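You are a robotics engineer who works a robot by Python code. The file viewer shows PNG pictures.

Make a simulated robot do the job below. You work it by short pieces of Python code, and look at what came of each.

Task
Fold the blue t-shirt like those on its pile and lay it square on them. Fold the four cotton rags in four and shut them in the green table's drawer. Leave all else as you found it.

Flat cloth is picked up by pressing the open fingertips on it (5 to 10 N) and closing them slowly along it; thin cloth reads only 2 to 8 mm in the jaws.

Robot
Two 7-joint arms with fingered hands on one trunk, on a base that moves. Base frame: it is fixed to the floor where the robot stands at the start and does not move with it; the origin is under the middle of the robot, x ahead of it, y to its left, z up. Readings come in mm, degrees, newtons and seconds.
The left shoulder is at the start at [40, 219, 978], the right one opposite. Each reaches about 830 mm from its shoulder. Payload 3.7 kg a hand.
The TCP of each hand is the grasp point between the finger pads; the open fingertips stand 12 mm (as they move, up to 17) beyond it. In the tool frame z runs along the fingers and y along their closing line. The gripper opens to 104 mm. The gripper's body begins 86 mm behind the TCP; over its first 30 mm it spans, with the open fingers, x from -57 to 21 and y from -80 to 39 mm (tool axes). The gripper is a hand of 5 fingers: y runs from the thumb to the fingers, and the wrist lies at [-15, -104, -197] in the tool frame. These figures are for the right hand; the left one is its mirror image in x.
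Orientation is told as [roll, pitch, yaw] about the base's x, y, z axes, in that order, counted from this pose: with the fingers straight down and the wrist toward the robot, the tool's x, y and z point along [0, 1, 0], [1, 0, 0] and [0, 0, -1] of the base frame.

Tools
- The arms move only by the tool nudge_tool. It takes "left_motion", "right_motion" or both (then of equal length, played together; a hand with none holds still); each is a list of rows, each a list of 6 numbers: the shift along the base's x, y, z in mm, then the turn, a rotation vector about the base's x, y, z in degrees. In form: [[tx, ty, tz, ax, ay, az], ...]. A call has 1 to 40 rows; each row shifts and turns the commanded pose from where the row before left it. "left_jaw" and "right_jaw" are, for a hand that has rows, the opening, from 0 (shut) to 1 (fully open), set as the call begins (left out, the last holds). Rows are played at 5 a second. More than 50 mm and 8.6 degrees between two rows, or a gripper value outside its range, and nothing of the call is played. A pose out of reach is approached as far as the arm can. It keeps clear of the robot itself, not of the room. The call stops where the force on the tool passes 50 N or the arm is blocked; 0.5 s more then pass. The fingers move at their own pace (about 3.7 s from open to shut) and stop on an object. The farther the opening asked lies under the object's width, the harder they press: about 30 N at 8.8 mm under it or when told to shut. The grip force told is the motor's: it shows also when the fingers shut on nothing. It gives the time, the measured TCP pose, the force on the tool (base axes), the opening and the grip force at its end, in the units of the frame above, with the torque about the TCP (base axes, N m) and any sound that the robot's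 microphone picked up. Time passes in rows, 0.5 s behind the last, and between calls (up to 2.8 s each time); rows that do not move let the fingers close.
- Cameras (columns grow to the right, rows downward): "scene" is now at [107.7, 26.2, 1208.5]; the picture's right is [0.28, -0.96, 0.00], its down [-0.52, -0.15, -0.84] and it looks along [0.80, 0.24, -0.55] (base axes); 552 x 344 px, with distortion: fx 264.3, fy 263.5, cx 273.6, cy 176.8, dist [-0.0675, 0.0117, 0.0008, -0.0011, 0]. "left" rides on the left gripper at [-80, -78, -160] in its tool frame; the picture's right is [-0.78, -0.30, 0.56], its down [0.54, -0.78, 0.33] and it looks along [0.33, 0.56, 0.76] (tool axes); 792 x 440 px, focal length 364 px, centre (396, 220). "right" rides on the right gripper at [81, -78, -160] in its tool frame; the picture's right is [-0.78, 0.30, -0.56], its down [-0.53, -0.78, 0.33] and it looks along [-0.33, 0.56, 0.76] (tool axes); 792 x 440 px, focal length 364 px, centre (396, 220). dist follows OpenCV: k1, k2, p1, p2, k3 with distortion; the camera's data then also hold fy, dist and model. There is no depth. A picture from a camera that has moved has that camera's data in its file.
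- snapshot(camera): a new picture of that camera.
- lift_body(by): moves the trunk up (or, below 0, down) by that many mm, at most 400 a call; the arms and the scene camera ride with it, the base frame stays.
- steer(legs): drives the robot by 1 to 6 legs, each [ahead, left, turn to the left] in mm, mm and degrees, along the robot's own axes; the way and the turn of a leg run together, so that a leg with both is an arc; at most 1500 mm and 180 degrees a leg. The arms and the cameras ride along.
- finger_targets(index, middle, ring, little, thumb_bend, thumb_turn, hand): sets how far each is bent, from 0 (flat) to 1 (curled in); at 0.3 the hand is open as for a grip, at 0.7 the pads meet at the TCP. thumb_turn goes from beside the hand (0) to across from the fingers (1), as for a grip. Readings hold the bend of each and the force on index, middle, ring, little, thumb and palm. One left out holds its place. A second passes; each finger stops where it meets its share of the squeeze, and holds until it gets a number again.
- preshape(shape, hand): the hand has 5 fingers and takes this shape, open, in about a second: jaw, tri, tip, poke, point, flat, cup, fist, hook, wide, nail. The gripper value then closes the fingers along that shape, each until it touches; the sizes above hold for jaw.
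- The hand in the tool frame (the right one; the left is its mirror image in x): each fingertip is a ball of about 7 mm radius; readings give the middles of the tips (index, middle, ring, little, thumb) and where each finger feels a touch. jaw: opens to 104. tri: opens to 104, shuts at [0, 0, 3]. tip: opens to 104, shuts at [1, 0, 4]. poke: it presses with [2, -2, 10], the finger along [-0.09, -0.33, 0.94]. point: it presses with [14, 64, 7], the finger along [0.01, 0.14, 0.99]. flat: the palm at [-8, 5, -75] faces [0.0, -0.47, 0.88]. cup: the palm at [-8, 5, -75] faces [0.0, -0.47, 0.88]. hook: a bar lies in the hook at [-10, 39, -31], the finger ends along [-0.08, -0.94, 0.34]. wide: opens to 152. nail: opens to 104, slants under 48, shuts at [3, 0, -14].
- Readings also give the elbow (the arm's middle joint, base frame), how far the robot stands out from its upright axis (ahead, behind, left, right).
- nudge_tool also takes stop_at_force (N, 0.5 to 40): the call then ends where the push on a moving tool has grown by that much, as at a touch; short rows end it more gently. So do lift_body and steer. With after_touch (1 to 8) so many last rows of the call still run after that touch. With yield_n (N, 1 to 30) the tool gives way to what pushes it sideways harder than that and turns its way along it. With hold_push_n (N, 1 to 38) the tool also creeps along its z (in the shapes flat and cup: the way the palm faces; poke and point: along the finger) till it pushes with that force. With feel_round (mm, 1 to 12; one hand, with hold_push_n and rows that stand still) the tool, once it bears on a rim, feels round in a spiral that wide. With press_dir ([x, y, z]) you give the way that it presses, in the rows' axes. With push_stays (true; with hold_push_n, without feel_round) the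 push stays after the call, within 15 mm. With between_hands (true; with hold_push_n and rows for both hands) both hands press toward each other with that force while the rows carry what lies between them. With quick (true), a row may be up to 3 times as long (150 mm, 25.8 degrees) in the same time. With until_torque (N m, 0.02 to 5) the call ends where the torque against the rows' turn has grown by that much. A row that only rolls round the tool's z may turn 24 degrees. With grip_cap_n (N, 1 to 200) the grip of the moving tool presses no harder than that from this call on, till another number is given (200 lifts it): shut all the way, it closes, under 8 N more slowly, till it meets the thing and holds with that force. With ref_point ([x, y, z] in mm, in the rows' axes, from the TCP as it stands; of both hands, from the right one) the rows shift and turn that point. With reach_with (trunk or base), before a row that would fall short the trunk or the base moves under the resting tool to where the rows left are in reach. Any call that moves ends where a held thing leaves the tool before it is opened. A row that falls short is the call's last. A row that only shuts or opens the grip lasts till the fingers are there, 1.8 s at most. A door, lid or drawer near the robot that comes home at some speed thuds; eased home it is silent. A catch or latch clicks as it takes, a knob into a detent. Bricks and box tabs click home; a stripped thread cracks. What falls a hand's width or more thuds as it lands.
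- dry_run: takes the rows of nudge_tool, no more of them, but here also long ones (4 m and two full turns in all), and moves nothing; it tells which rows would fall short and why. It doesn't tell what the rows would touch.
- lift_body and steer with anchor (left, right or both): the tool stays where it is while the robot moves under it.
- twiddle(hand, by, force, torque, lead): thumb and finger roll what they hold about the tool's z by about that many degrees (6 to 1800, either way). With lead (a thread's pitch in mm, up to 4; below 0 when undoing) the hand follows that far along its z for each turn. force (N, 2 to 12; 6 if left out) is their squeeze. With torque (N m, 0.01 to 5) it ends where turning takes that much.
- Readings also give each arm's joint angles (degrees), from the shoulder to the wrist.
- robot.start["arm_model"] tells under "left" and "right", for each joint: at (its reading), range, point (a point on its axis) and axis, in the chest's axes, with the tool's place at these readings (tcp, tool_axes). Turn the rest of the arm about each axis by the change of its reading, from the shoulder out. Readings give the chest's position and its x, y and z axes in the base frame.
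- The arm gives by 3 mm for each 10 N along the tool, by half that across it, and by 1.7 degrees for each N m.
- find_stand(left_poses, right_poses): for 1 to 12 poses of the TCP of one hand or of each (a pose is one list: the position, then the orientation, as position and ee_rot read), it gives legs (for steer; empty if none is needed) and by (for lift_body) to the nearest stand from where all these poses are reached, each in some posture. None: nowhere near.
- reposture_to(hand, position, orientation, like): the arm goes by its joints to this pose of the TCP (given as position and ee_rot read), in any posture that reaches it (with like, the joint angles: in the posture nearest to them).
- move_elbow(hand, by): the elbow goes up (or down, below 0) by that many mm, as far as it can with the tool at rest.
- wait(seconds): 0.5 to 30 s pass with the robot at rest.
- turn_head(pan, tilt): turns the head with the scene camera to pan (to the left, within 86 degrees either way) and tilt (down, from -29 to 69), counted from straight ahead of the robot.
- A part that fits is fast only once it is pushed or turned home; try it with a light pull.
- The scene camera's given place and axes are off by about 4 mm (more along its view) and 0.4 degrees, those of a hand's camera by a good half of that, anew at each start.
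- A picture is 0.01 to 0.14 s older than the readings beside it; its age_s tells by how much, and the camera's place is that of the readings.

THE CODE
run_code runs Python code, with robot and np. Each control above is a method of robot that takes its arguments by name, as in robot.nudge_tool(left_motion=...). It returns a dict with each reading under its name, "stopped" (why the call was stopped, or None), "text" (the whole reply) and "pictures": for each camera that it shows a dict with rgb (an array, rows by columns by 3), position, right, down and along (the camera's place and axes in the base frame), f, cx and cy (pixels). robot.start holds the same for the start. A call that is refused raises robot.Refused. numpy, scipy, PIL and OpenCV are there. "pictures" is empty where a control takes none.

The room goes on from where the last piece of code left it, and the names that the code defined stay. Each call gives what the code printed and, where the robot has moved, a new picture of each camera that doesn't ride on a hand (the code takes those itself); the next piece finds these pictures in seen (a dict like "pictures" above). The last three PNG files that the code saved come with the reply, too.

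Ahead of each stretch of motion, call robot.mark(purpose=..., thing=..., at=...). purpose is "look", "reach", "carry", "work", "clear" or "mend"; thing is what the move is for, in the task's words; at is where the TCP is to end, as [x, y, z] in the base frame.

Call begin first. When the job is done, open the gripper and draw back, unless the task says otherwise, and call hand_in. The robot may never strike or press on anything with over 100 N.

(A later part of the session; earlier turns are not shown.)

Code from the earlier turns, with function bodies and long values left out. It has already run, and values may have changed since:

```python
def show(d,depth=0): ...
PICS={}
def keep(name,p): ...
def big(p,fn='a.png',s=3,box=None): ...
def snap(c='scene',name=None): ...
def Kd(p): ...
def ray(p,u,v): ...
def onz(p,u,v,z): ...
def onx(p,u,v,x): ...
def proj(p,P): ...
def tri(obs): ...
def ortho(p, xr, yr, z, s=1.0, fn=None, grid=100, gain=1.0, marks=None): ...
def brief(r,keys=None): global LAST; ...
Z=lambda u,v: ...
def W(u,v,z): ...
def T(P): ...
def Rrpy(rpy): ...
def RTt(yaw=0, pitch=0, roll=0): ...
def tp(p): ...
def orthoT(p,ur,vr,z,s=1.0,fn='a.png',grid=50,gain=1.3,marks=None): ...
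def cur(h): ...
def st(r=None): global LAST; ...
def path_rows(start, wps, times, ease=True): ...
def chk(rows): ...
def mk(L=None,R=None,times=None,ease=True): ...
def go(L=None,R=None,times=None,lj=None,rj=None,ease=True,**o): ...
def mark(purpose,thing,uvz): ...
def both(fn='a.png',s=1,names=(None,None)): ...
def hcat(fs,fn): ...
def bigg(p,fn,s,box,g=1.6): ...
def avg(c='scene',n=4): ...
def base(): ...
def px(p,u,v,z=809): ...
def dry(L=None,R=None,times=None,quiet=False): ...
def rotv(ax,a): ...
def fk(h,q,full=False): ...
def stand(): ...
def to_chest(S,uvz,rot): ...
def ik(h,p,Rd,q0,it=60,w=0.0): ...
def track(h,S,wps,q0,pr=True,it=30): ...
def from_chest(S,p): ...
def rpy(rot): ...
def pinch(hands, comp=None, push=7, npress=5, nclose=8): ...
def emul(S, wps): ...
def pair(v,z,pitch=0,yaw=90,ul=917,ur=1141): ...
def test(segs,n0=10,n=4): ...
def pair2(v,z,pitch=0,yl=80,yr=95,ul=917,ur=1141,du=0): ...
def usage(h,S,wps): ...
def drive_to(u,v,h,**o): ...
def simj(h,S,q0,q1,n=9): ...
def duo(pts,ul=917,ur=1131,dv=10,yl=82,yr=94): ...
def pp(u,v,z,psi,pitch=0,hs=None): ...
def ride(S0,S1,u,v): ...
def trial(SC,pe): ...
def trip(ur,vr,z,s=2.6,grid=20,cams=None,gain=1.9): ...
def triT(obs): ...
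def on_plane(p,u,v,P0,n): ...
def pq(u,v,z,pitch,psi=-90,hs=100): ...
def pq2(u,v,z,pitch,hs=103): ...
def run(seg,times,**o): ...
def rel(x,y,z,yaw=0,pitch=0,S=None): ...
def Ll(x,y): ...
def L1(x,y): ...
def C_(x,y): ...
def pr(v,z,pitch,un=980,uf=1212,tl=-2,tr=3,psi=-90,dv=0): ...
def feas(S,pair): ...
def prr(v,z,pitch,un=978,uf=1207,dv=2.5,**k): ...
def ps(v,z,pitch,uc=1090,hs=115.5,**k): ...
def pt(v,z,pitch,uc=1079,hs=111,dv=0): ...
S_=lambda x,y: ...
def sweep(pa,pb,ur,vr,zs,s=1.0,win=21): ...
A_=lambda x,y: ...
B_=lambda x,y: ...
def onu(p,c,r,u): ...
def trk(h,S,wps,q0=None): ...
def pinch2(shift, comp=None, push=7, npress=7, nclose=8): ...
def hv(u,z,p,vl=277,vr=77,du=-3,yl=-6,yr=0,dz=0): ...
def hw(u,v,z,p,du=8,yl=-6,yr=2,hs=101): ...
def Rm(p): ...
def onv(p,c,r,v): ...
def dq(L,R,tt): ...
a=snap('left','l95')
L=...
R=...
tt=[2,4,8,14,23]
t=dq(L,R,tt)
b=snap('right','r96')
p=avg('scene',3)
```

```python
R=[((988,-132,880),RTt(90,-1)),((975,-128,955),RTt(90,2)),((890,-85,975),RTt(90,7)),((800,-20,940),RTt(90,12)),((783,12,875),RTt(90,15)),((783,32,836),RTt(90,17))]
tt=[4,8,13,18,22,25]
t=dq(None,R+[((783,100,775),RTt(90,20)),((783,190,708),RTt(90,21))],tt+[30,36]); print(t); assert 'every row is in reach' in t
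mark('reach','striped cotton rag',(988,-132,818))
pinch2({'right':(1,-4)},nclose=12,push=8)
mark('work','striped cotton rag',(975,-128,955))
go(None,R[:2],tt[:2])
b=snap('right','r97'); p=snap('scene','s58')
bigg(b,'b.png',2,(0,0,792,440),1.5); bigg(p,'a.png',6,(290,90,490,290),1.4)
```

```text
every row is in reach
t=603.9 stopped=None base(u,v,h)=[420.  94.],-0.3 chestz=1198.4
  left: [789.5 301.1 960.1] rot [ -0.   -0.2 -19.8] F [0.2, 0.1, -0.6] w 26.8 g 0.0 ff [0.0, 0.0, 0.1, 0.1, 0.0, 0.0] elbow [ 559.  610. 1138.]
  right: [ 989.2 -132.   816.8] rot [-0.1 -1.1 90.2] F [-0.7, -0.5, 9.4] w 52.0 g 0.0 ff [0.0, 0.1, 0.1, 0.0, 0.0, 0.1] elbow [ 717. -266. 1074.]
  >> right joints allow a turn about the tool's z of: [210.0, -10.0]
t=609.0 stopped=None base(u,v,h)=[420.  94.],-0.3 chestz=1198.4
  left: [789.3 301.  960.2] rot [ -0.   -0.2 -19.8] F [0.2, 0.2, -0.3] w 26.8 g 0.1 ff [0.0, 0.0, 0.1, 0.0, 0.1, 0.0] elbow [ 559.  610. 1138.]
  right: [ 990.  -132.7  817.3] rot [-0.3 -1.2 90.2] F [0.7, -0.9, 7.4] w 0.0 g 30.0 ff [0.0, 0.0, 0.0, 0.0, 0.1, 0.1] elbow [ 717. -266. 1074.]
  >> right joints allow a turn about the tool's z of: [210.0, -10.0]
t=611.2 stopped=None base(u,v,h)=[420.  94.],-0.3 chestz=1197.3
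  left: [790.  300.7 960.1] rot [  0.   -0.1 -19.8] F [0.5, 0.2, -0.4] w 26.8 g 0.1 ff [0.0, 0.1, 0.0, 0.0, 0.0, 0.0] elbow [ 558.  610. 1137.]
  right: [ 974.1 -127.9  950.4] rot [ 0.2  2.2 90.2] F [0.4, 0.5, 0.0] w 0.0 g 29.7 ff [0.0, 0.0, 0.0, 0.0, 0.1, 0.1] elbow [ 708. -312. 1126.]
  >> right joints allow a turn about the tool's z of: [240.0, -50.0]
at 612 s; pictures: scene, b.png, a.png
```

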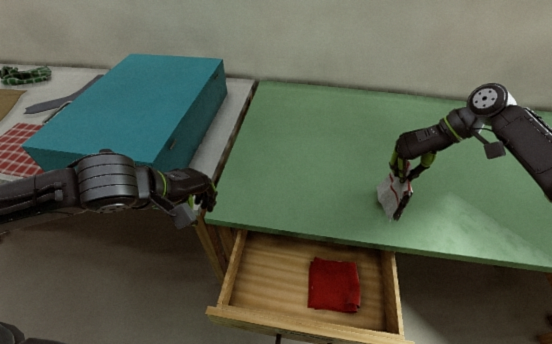

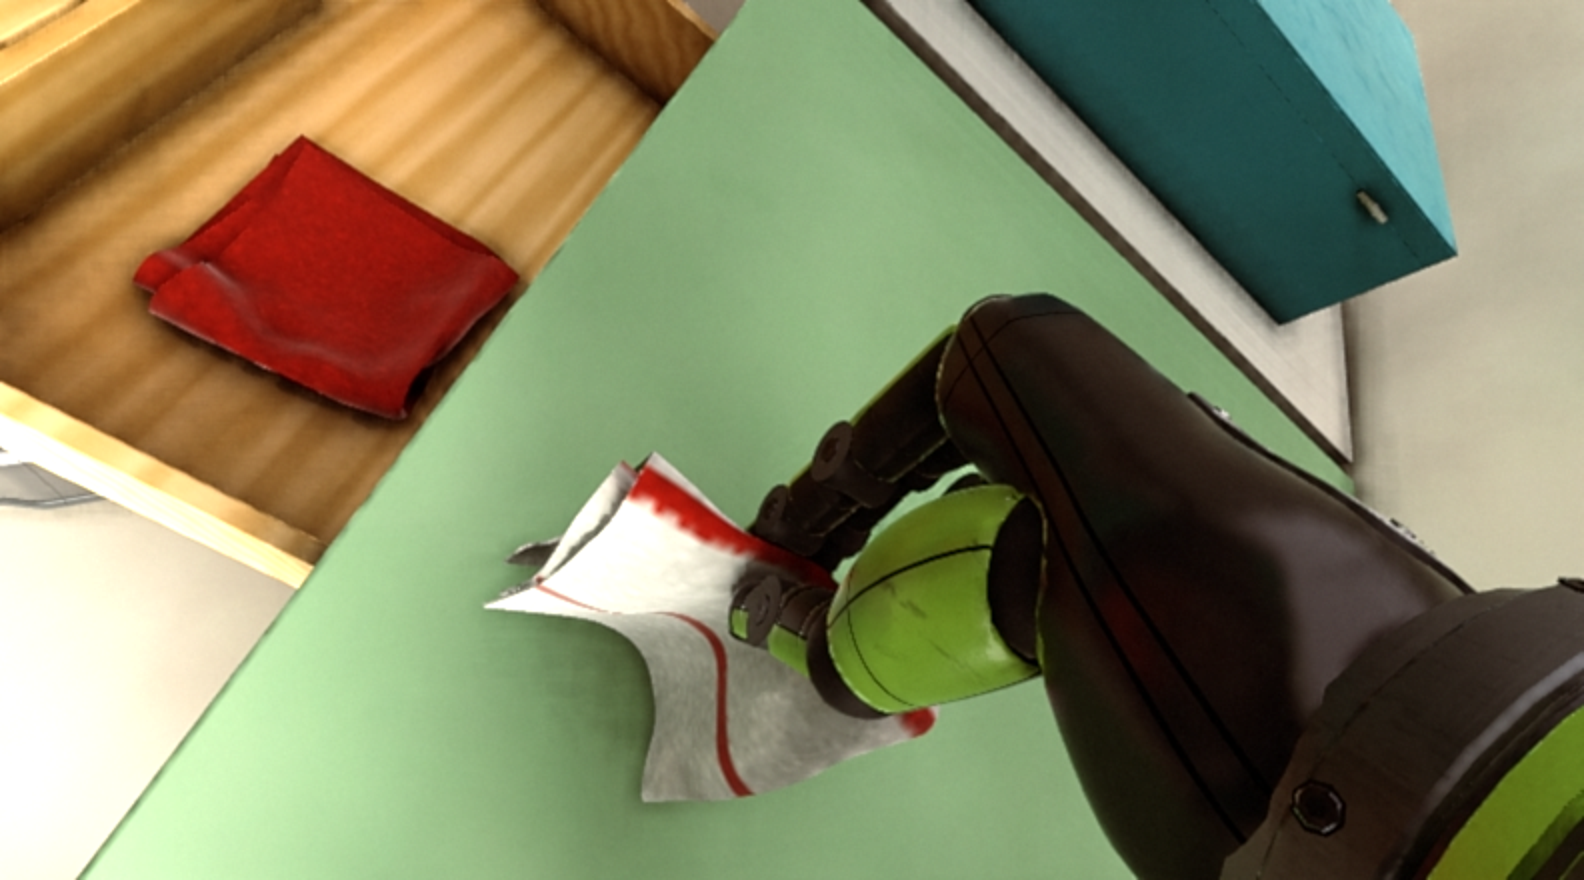

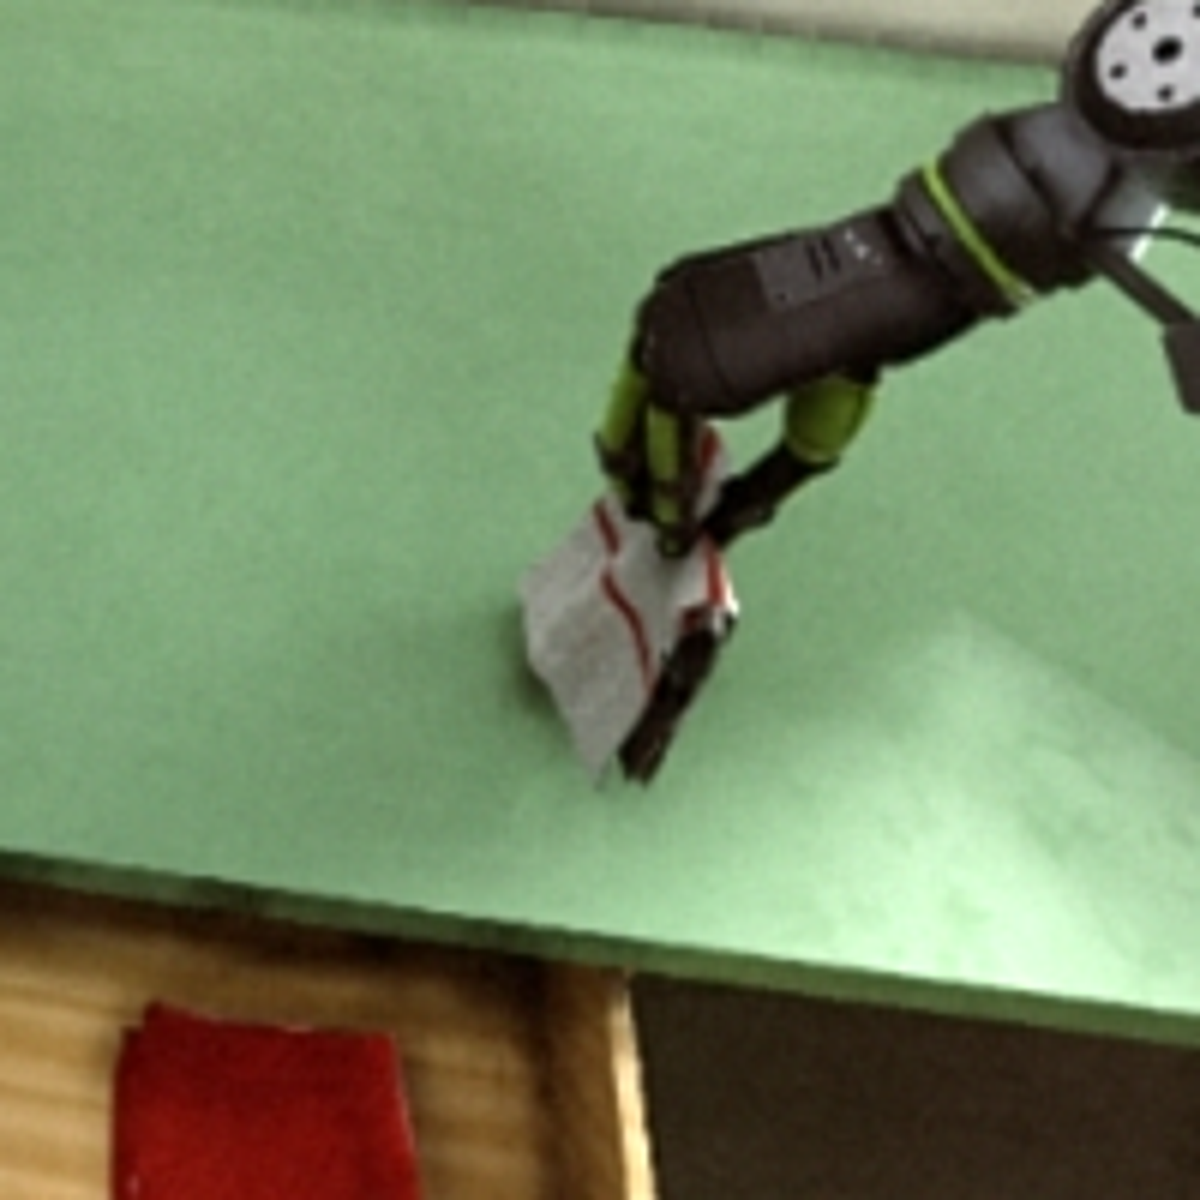

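```python
R=[((900,-92,972),RTt(90,7)),((805,-30,945),RTt(90,12)),((780,8,880),RTt(90,15)),((780,38,845),RTt(90,17)),((780,68,812),RTt(90,19)),((780,108,775),RTt(90,21)),((780,148,740),RTt(90,21)),((780,175,718),RTt(90,20)),((780,185,709),RTt(90,19))]
tt=[5,10,14,17,20,24,28,32,35]
t=dq(None,R,tt); print(t); assert 'every row is in reach' in t
mark('carry','striped cotton rag',(780,185,709))
go(None,R,tt)
b=snap('right','r98'); p=snap('scene','s59')
bigg(b,'b.png',2,(0,0,792,440),1.5); bigg(p,'a.png',6,(195,150,450,344),1.6)
```

```text
every row is in reach
t=619.9 stopped=None base(u,v,h)=[420.  94.],-0.3 chestz=1197.3
  left: [789.7 301.6 959.9] rot [ -0.   -0.2 -19.8] F [0.2, 0.1, -0.1] w 26.8 g 0.1 ff [0.0, 0.1, 0.0, 0.0, 0.0, 0.0] elbow [ 560.  610. 1136.]
  right: [780.1 184.7 709.5] rot [ 0.  19.3 90. ] F [0.6, 0.2, 0.4] w 0.0 g 29.6 ff [0.1, 0.1, 0.0, 0.1, 0.0, 0.1] elbow [ 706. -123.  996.]
  >> right joints allow a turn about the tool's z of: [90.0, -50.0]
at 620 s; pictures: scene, b.png, a.png
```

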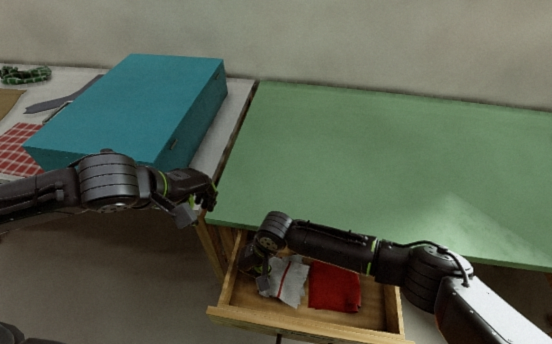

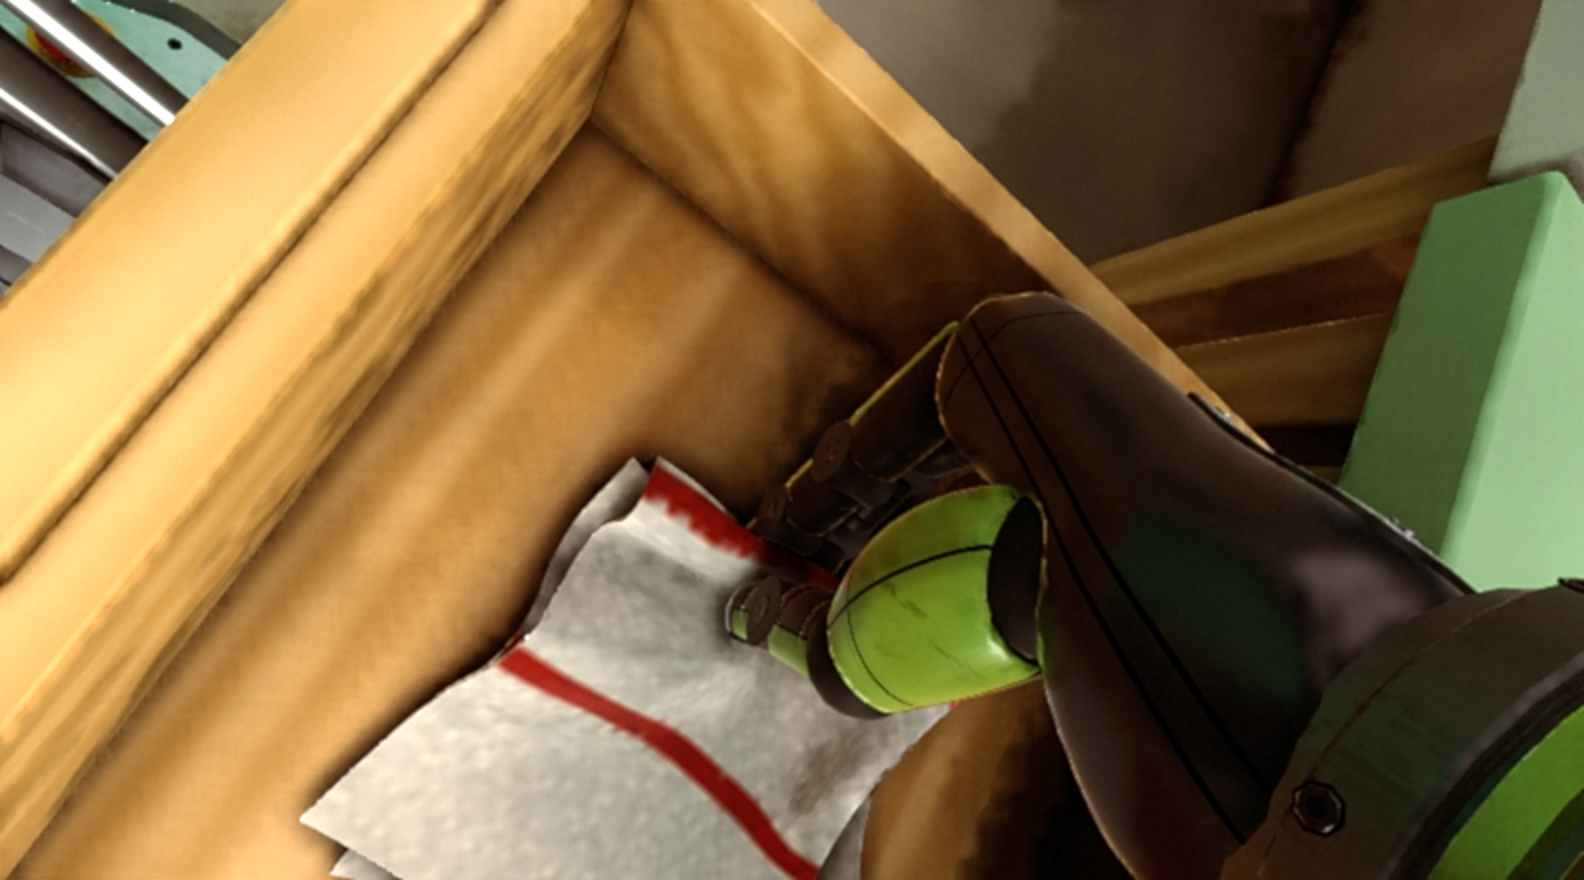

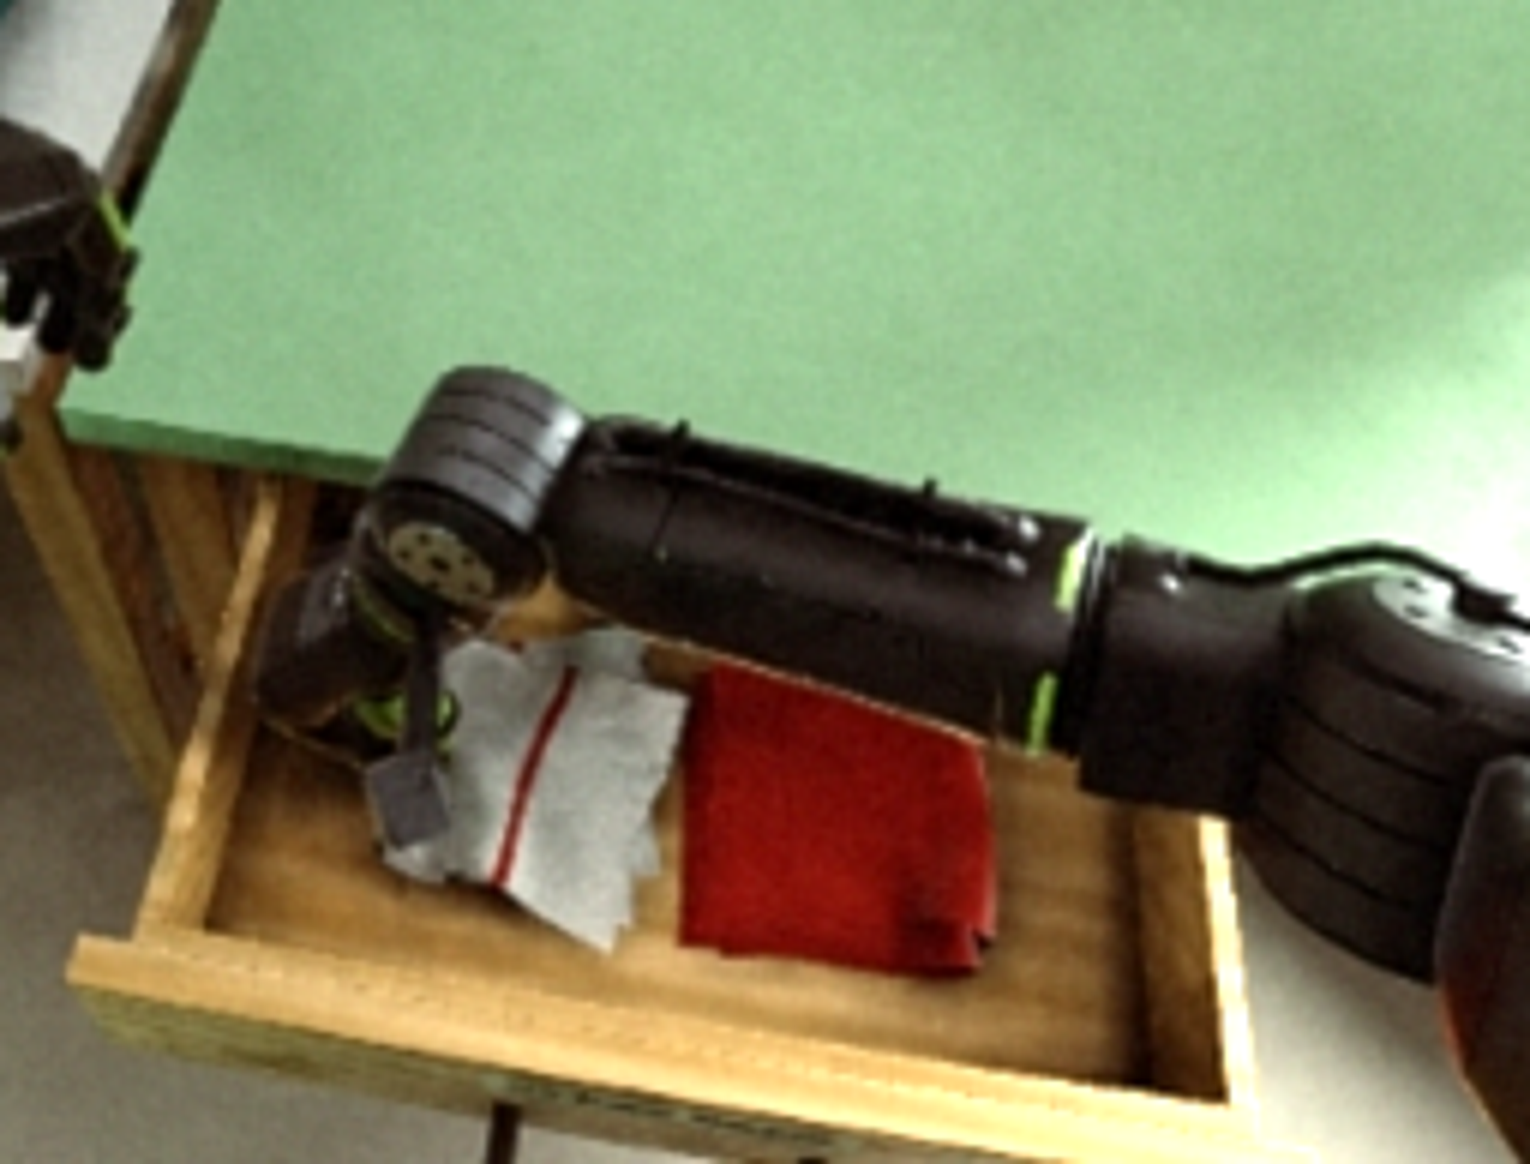

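```python
R=[((780,185,709),RTt(90,18)),((780,184,714),RTt(90,16)),((780,180,775),RTt(90,10)),((790,60,900),RTt(60,3)),((810,-150,1020),RTt(10,0))]
L=[((790,301,960),RTt(-20,0)),((790,302,962),RTt(-20,0)),((793,310,975),RTt(-16,0)),((802,325,1000),RTt(-10,0)),((810,340,1020),RTt(-6,0))]
tt=[2,4,8,14,22]
t=dq(L,R,tt); print(t); assert 'every row is in reach' in t
mark('clear','striped cotton rag',(810,-150,1020))
go(L[:3],R[:3],tt[:3],rj=0.25)
b=snap('right','r99')
go(L[3:],R[3:],[6,14])
p=avg('scene',4); PICS['s60']=p
a,b2=both('c.png',1,('l100','r100'))
orthoT(p,(660,900),(-160,270),700,3,'a.png',grid=20,gain=1.6)
bigg(b,'b.png',2,(0,0,792,440),1.5)
```

```text
every row is in reach
t=622.5 stopped=None base(u,v,h)=[420.  94.],-0.3 chestz=1198.4
  left: [793.4 308.9 975. ] rot [ -0.1   0.2 -16. ] F [0.4, -0.2, -0.3] w 26.8 g 0.1 ff [0.0, 0.1, 0.0, 0.0, 0.0, 0.1] elbow [ 562.  609. 1142.]
  right: [779.8 180.4 774.4] rot [-0.2  9.7 90. ] F [0.5, 0.3, -0.1] w 28.0 g 0.0 ff [0.0, 0.0, 0.0, 0.1, 0.0, 0.1] elbow [ 713. -172. 1012.]
  >> left joints allow a turn about the tool's z of: [230.0, -10.0]
  >> right joints allow a turn about the tool's z of: [110.0, -90.0]
t=626.4 stopped=None base(u,v,h)=[420.  94.],-0.3 chestz=1198.4
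  left: [ 810.2  339.7 1020.3] rot [ 0.3  0.2 -6.2] F [0.6, 0.3, 0.1] w 26.8 g 0.2 ff [0.1, 0.0, 0.0, 0.1, 0.0, 0.0] elbow [ 561.  612. 1157.]
  right: [ 810.7 -149.9 1019.6] rot [-0.   0.2  9.9] F [0.5, 0.5, -0.3] w 28.0 g 0.0 ff [0.0, 0.1, 0.0, 0.0, 0.0, 0.0] elbow [ 557. -425. 1152.]
  >> left joints allow a turn about the tool's z of: [230.0, -100.0]
  >> right joints allow a turn about the tool's z of: [110.0, -220.0]
at 626 s; pictures: scene, c.png, a.png, b.png
```

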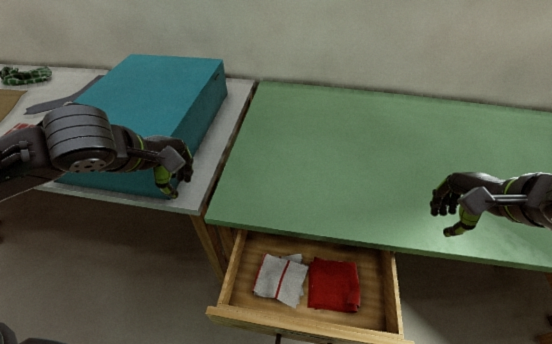

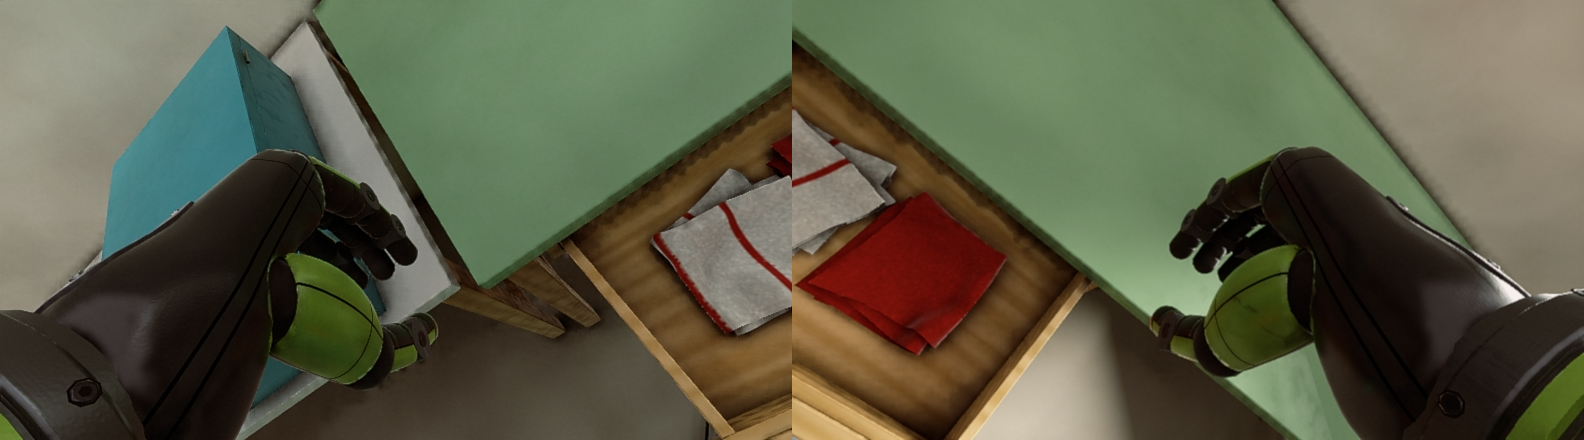

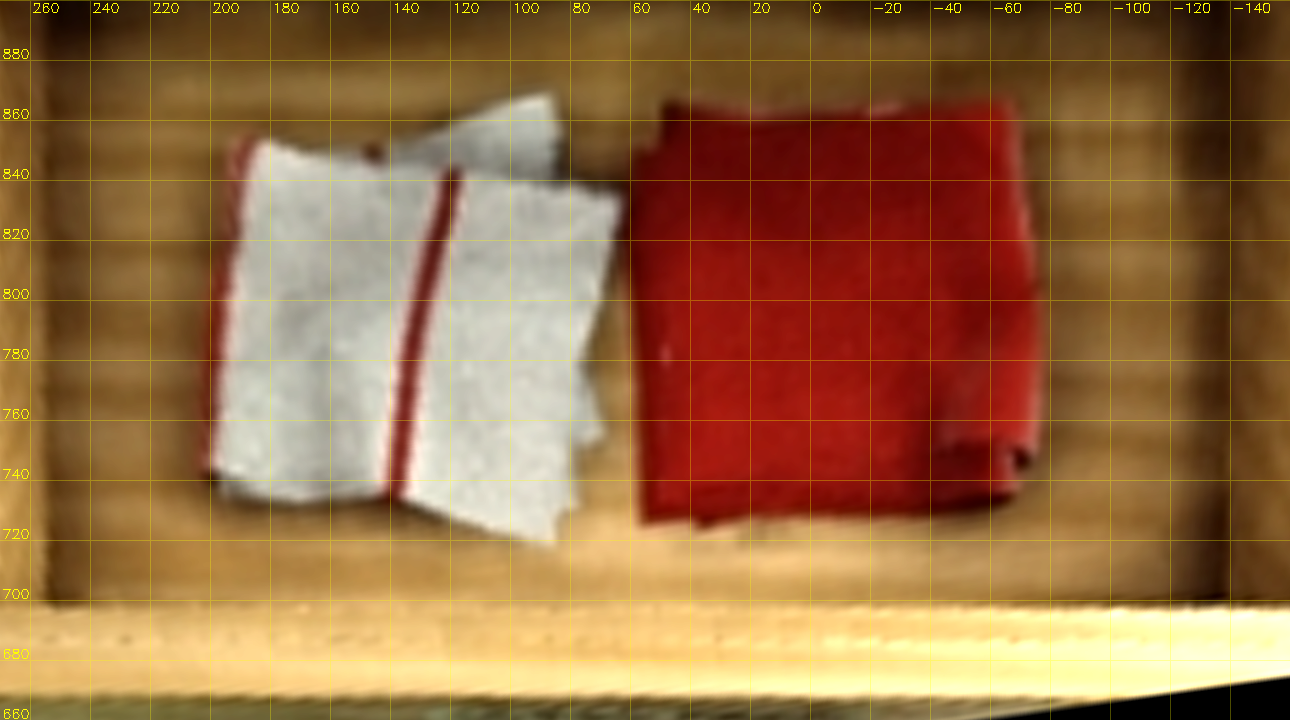

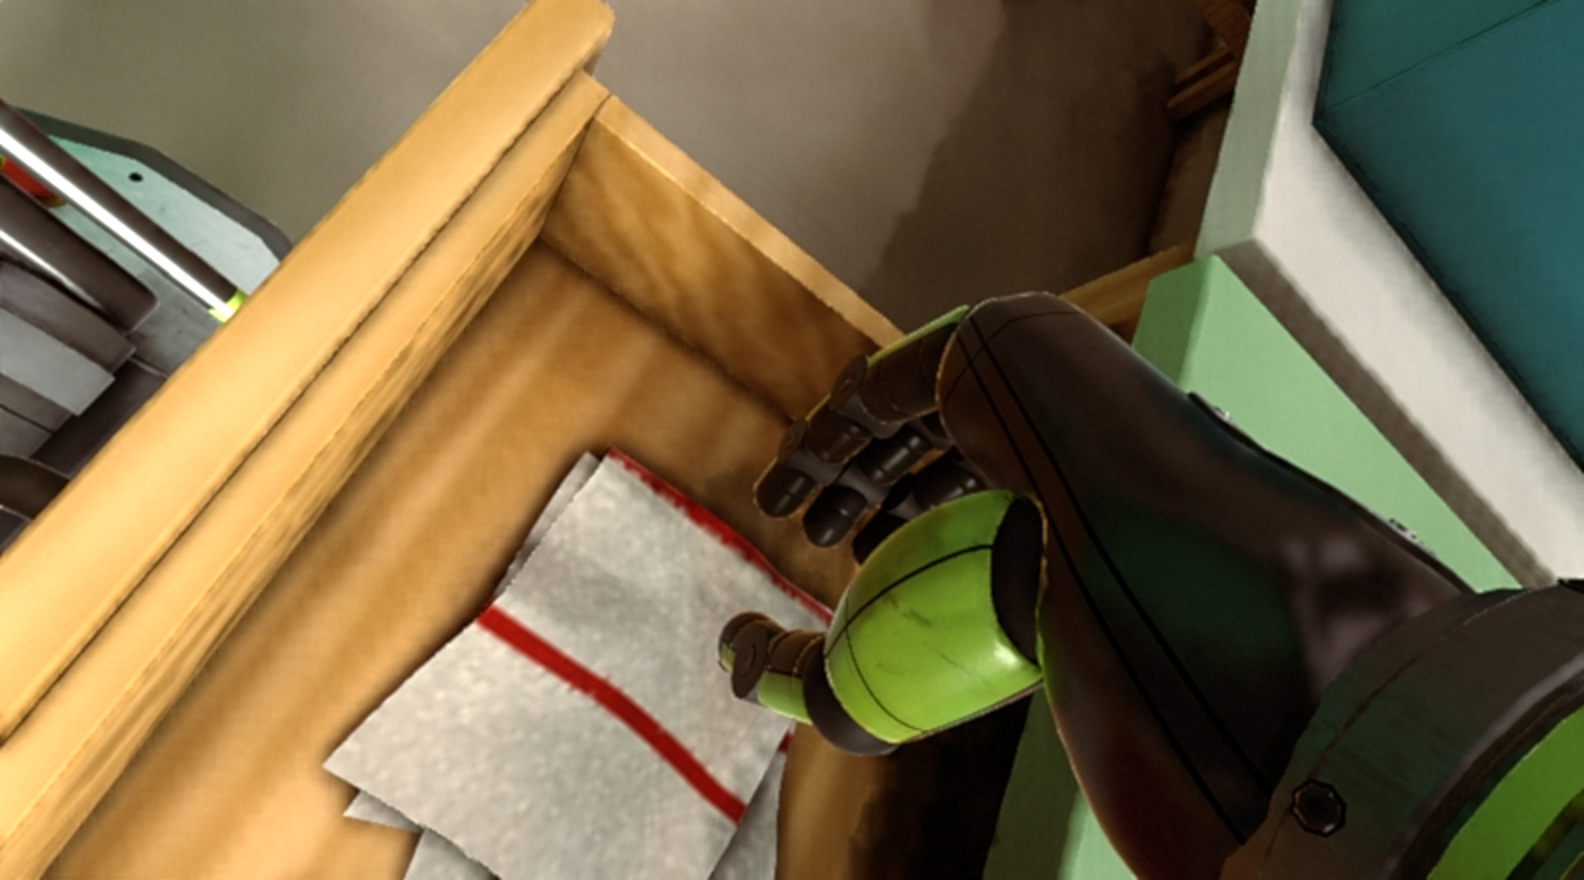

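```python
trip((690,890),(30,270),702,s=2.4,grid=20,cams=(PICS['r99'],PICS['l100'],PICS['s60']),gain=1.6)
bigg(PICS['l100'],'b.png',6,(630,140,792,350),1.8)
b=PICS['r99']
print('wall floor corner',[px(b,540/2,238/2,z) for z in (690,695,700)],'wall top',[(px(b,587/2,100/2,z),px(b,880/2,345/2,z)) for z in (765,770,775)])
```

```text
wall floor corner [array([677.3, 265.4, 690. ]), array([677.7, 262.7, 695. ]), array([678.2, 260. , 700. ])] wall top [(array([672.1, 269. , 765. ]), array([783.8, 265.3, 765. ])), (array([672.9, 265.1, 770. ]), array([781.4, 261.5, 770. ])), (array([673.6, 261.2, 775. ]), array([779. , 257.7, 775. ]))]
at 626 s; pictures: a.png, b.png
```

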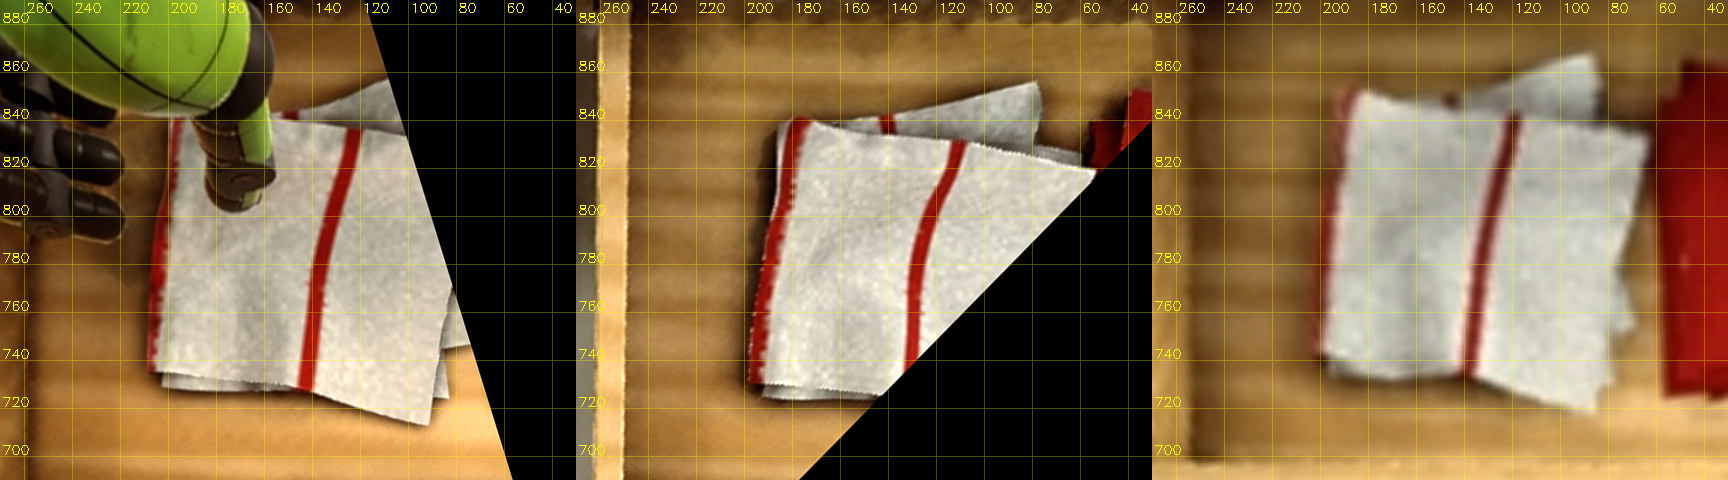

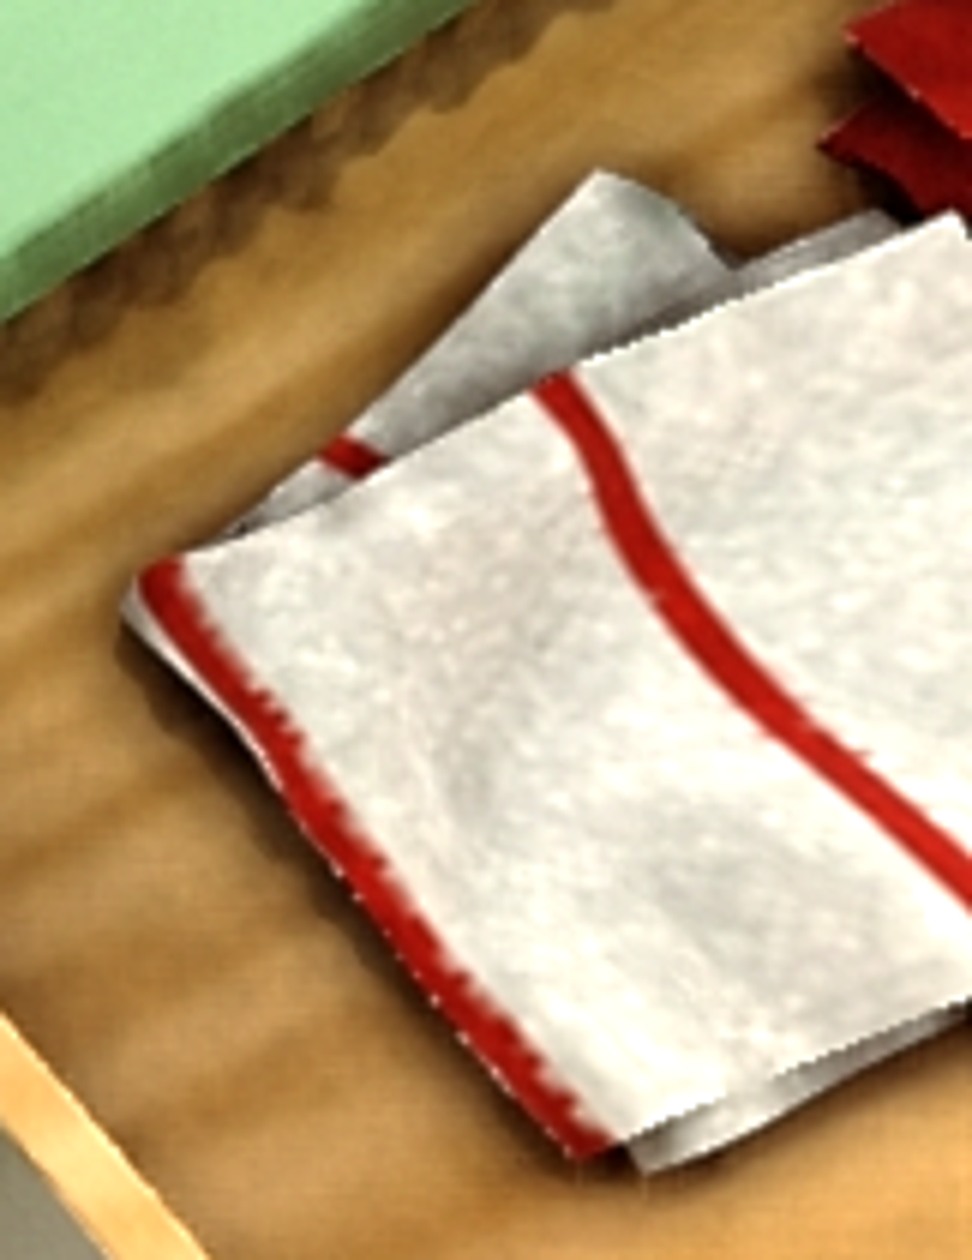

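```python
R=[((795,40,930),RTt(55,3)),((783,185,790),RTt(82,6)),((782,198,719),RTt(84,6))]
L=[((805,390,1030),RTt(-6,0)),((800,440,1040),RTt(-6,0)),((800,455,1040),RTt(-6,0))]
tt=[7,14,19]
t=dq(L+[L[-1]]*4,R+[((782,200,900),RTt(88,0)),((782,310,895),RTt(90,-5)),((782,200,760),RTt(90,-15)),((782,130,708),RTt(90,-15))],tt+[24,28,33,37]); print(t); assert 'every row is in reach' in t
mark('mend','striped cotton rag',(782,198,708))
go(L,R,tt,rj=0.33)
b=snap('right','r101'); p=snap('scene')
trip((690,890),(30,270),702,s=3,grid=20,cams=(b,p),gain=1.6)
```

```text
every row is in reach
t=631.4 stopped=None base(u,v,h)=[420.  94.],-0.3 chestz=1199.0
  left: [ 799.8  455.4 1039.8] rot [-0.1 -0.3 -5.8] F [0.3, 0.2, -0.4] w 26.8 g 0.1 ff [0.0, 0.0, 0.1, 0.0, 0.0, 0.0] elbow [ 443.  628. 1229.]
  right: [781.2 197.9 719.3] rot [ 0.2  6.  83.8] F [0.3, -2.3, -0.2] w 35.2 g 0.0 ff [0.0, 2.5, 0.0, 0.0, 0.1, 0.1] elbow [ 692. -160.  984.]
  >> left joints allow a turn about the tool's z of: [200.0, -60.0]
  >> right joints allow a turn about the tool's z of: [90.0, -70.0]
at 631 s; pictures: scene, a.png
```

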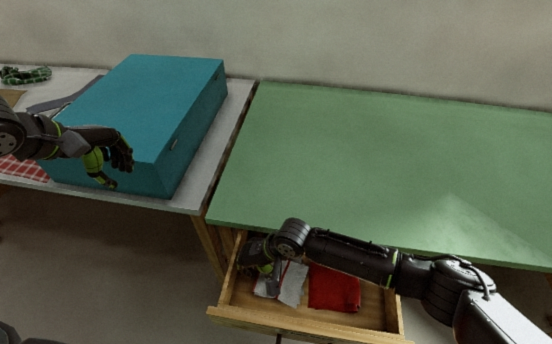

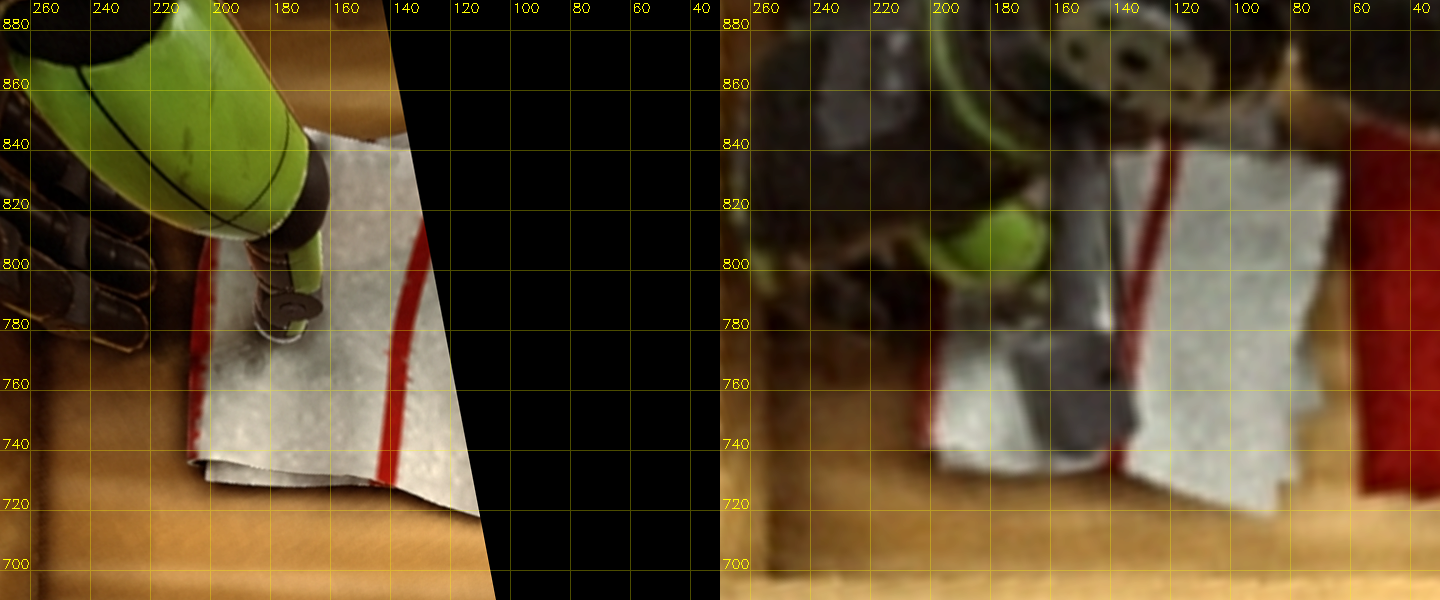

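```python
pinch2({'right':(0,-5)},comp={'right':-16},nclose=9,push=6)
print(T(cur('right')[0]))
mark('mend','striped cotton rag',(782,175,860))
go(None,[((782,172,770),RTt(86,3)),((782,170,860),RTt(90,0))],[5,10])
b=snap('right','r102'); p=snap('scene','s61'); a=snap('left','l102')
bigg(b,'b.png',2,(0,0,792,440),1.5); bigg(p,'a.png',6,(195,150,450,344),1.6)
```

```text
t=633.3 stopped=None base(u,v,h)=[420.  94.],-0.3 chestz=1199.1
  left: [ 799.6  455.5 1039.8] rot [-0.1 -0.3 -5.8] F [0.1, 0.2, -0.3] w 26.8 g 0.1 ff [0.1, 0.0, 0.0, 0.1, 0.0, 0.1] elbow [ 443.  628. 1229.]
  right: [780.6 193.7 708.5] rot [ 0.2  5.6 83.9] F [0.0, 0.1, 6.4] w 35.2 g 0.0 ff [6.3, 0.1, 0.0, 0.1, 0.0, 0.0] elbow [ 688. -163.  980.]
  >> right joints allow a turn about the tool's z of: [90.0, -70.0]
t=635.5 stopped=None base(u,v,h)=[420.  94.],-0.3 chestz=1199.0
  left: [ 799.6  455.5 1039.9] rot [-0.1 -0.3 -5.8] F [0.1, 0.1, -0.5] w 26.8 g 0.2 ff [0.0, 0.0, 0.1, 0.0, 0.0, 0.1] elbow [ 443.  628. 1229.]
  right: [779.6 177.3 707.5] rot [ 0.   5.9 83.9] F [0.5, -1.8, 7.4] w 0.0 g 30.0 ff [0.1, 0.0, 0.0, 0.0, 0.1, 0.1] elbow [ 686. -178.  981.]
  >> right joints allow a turn about the tool's z of: [90.0, -80.0]
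[779.57733215 177.28125452 707.5       ]
t=638.5 stopped=None base(u,v,h)=[420.  94.],-0.3 chestz=1198.8
  left: [ 799.8  455.5 1039.8] rot [-0.1 -0.3 -5.8] F [0.3, -0.2, -0.3] w 26.8 g 0.1 ff [0.0, 0.0, 0.1, 0.1, 0.0, 0.0] elbow [ 442.  628. 1229.]
  right: [781.6 168.4 856.9] rot [ 0.2 -0.1 90.2] F [0.4, 0.6, -0.2] w 0.0 g 30.2 ff [0.0, 0.0, 0.0, 0.1, 0.0, 0.0] elbow [ 715. -219. 1032.]
  >> right joints allow a turn about the tool's z of: [100.0, -160.0]
at 639 s; pictures: scene, b.png, a.png
```

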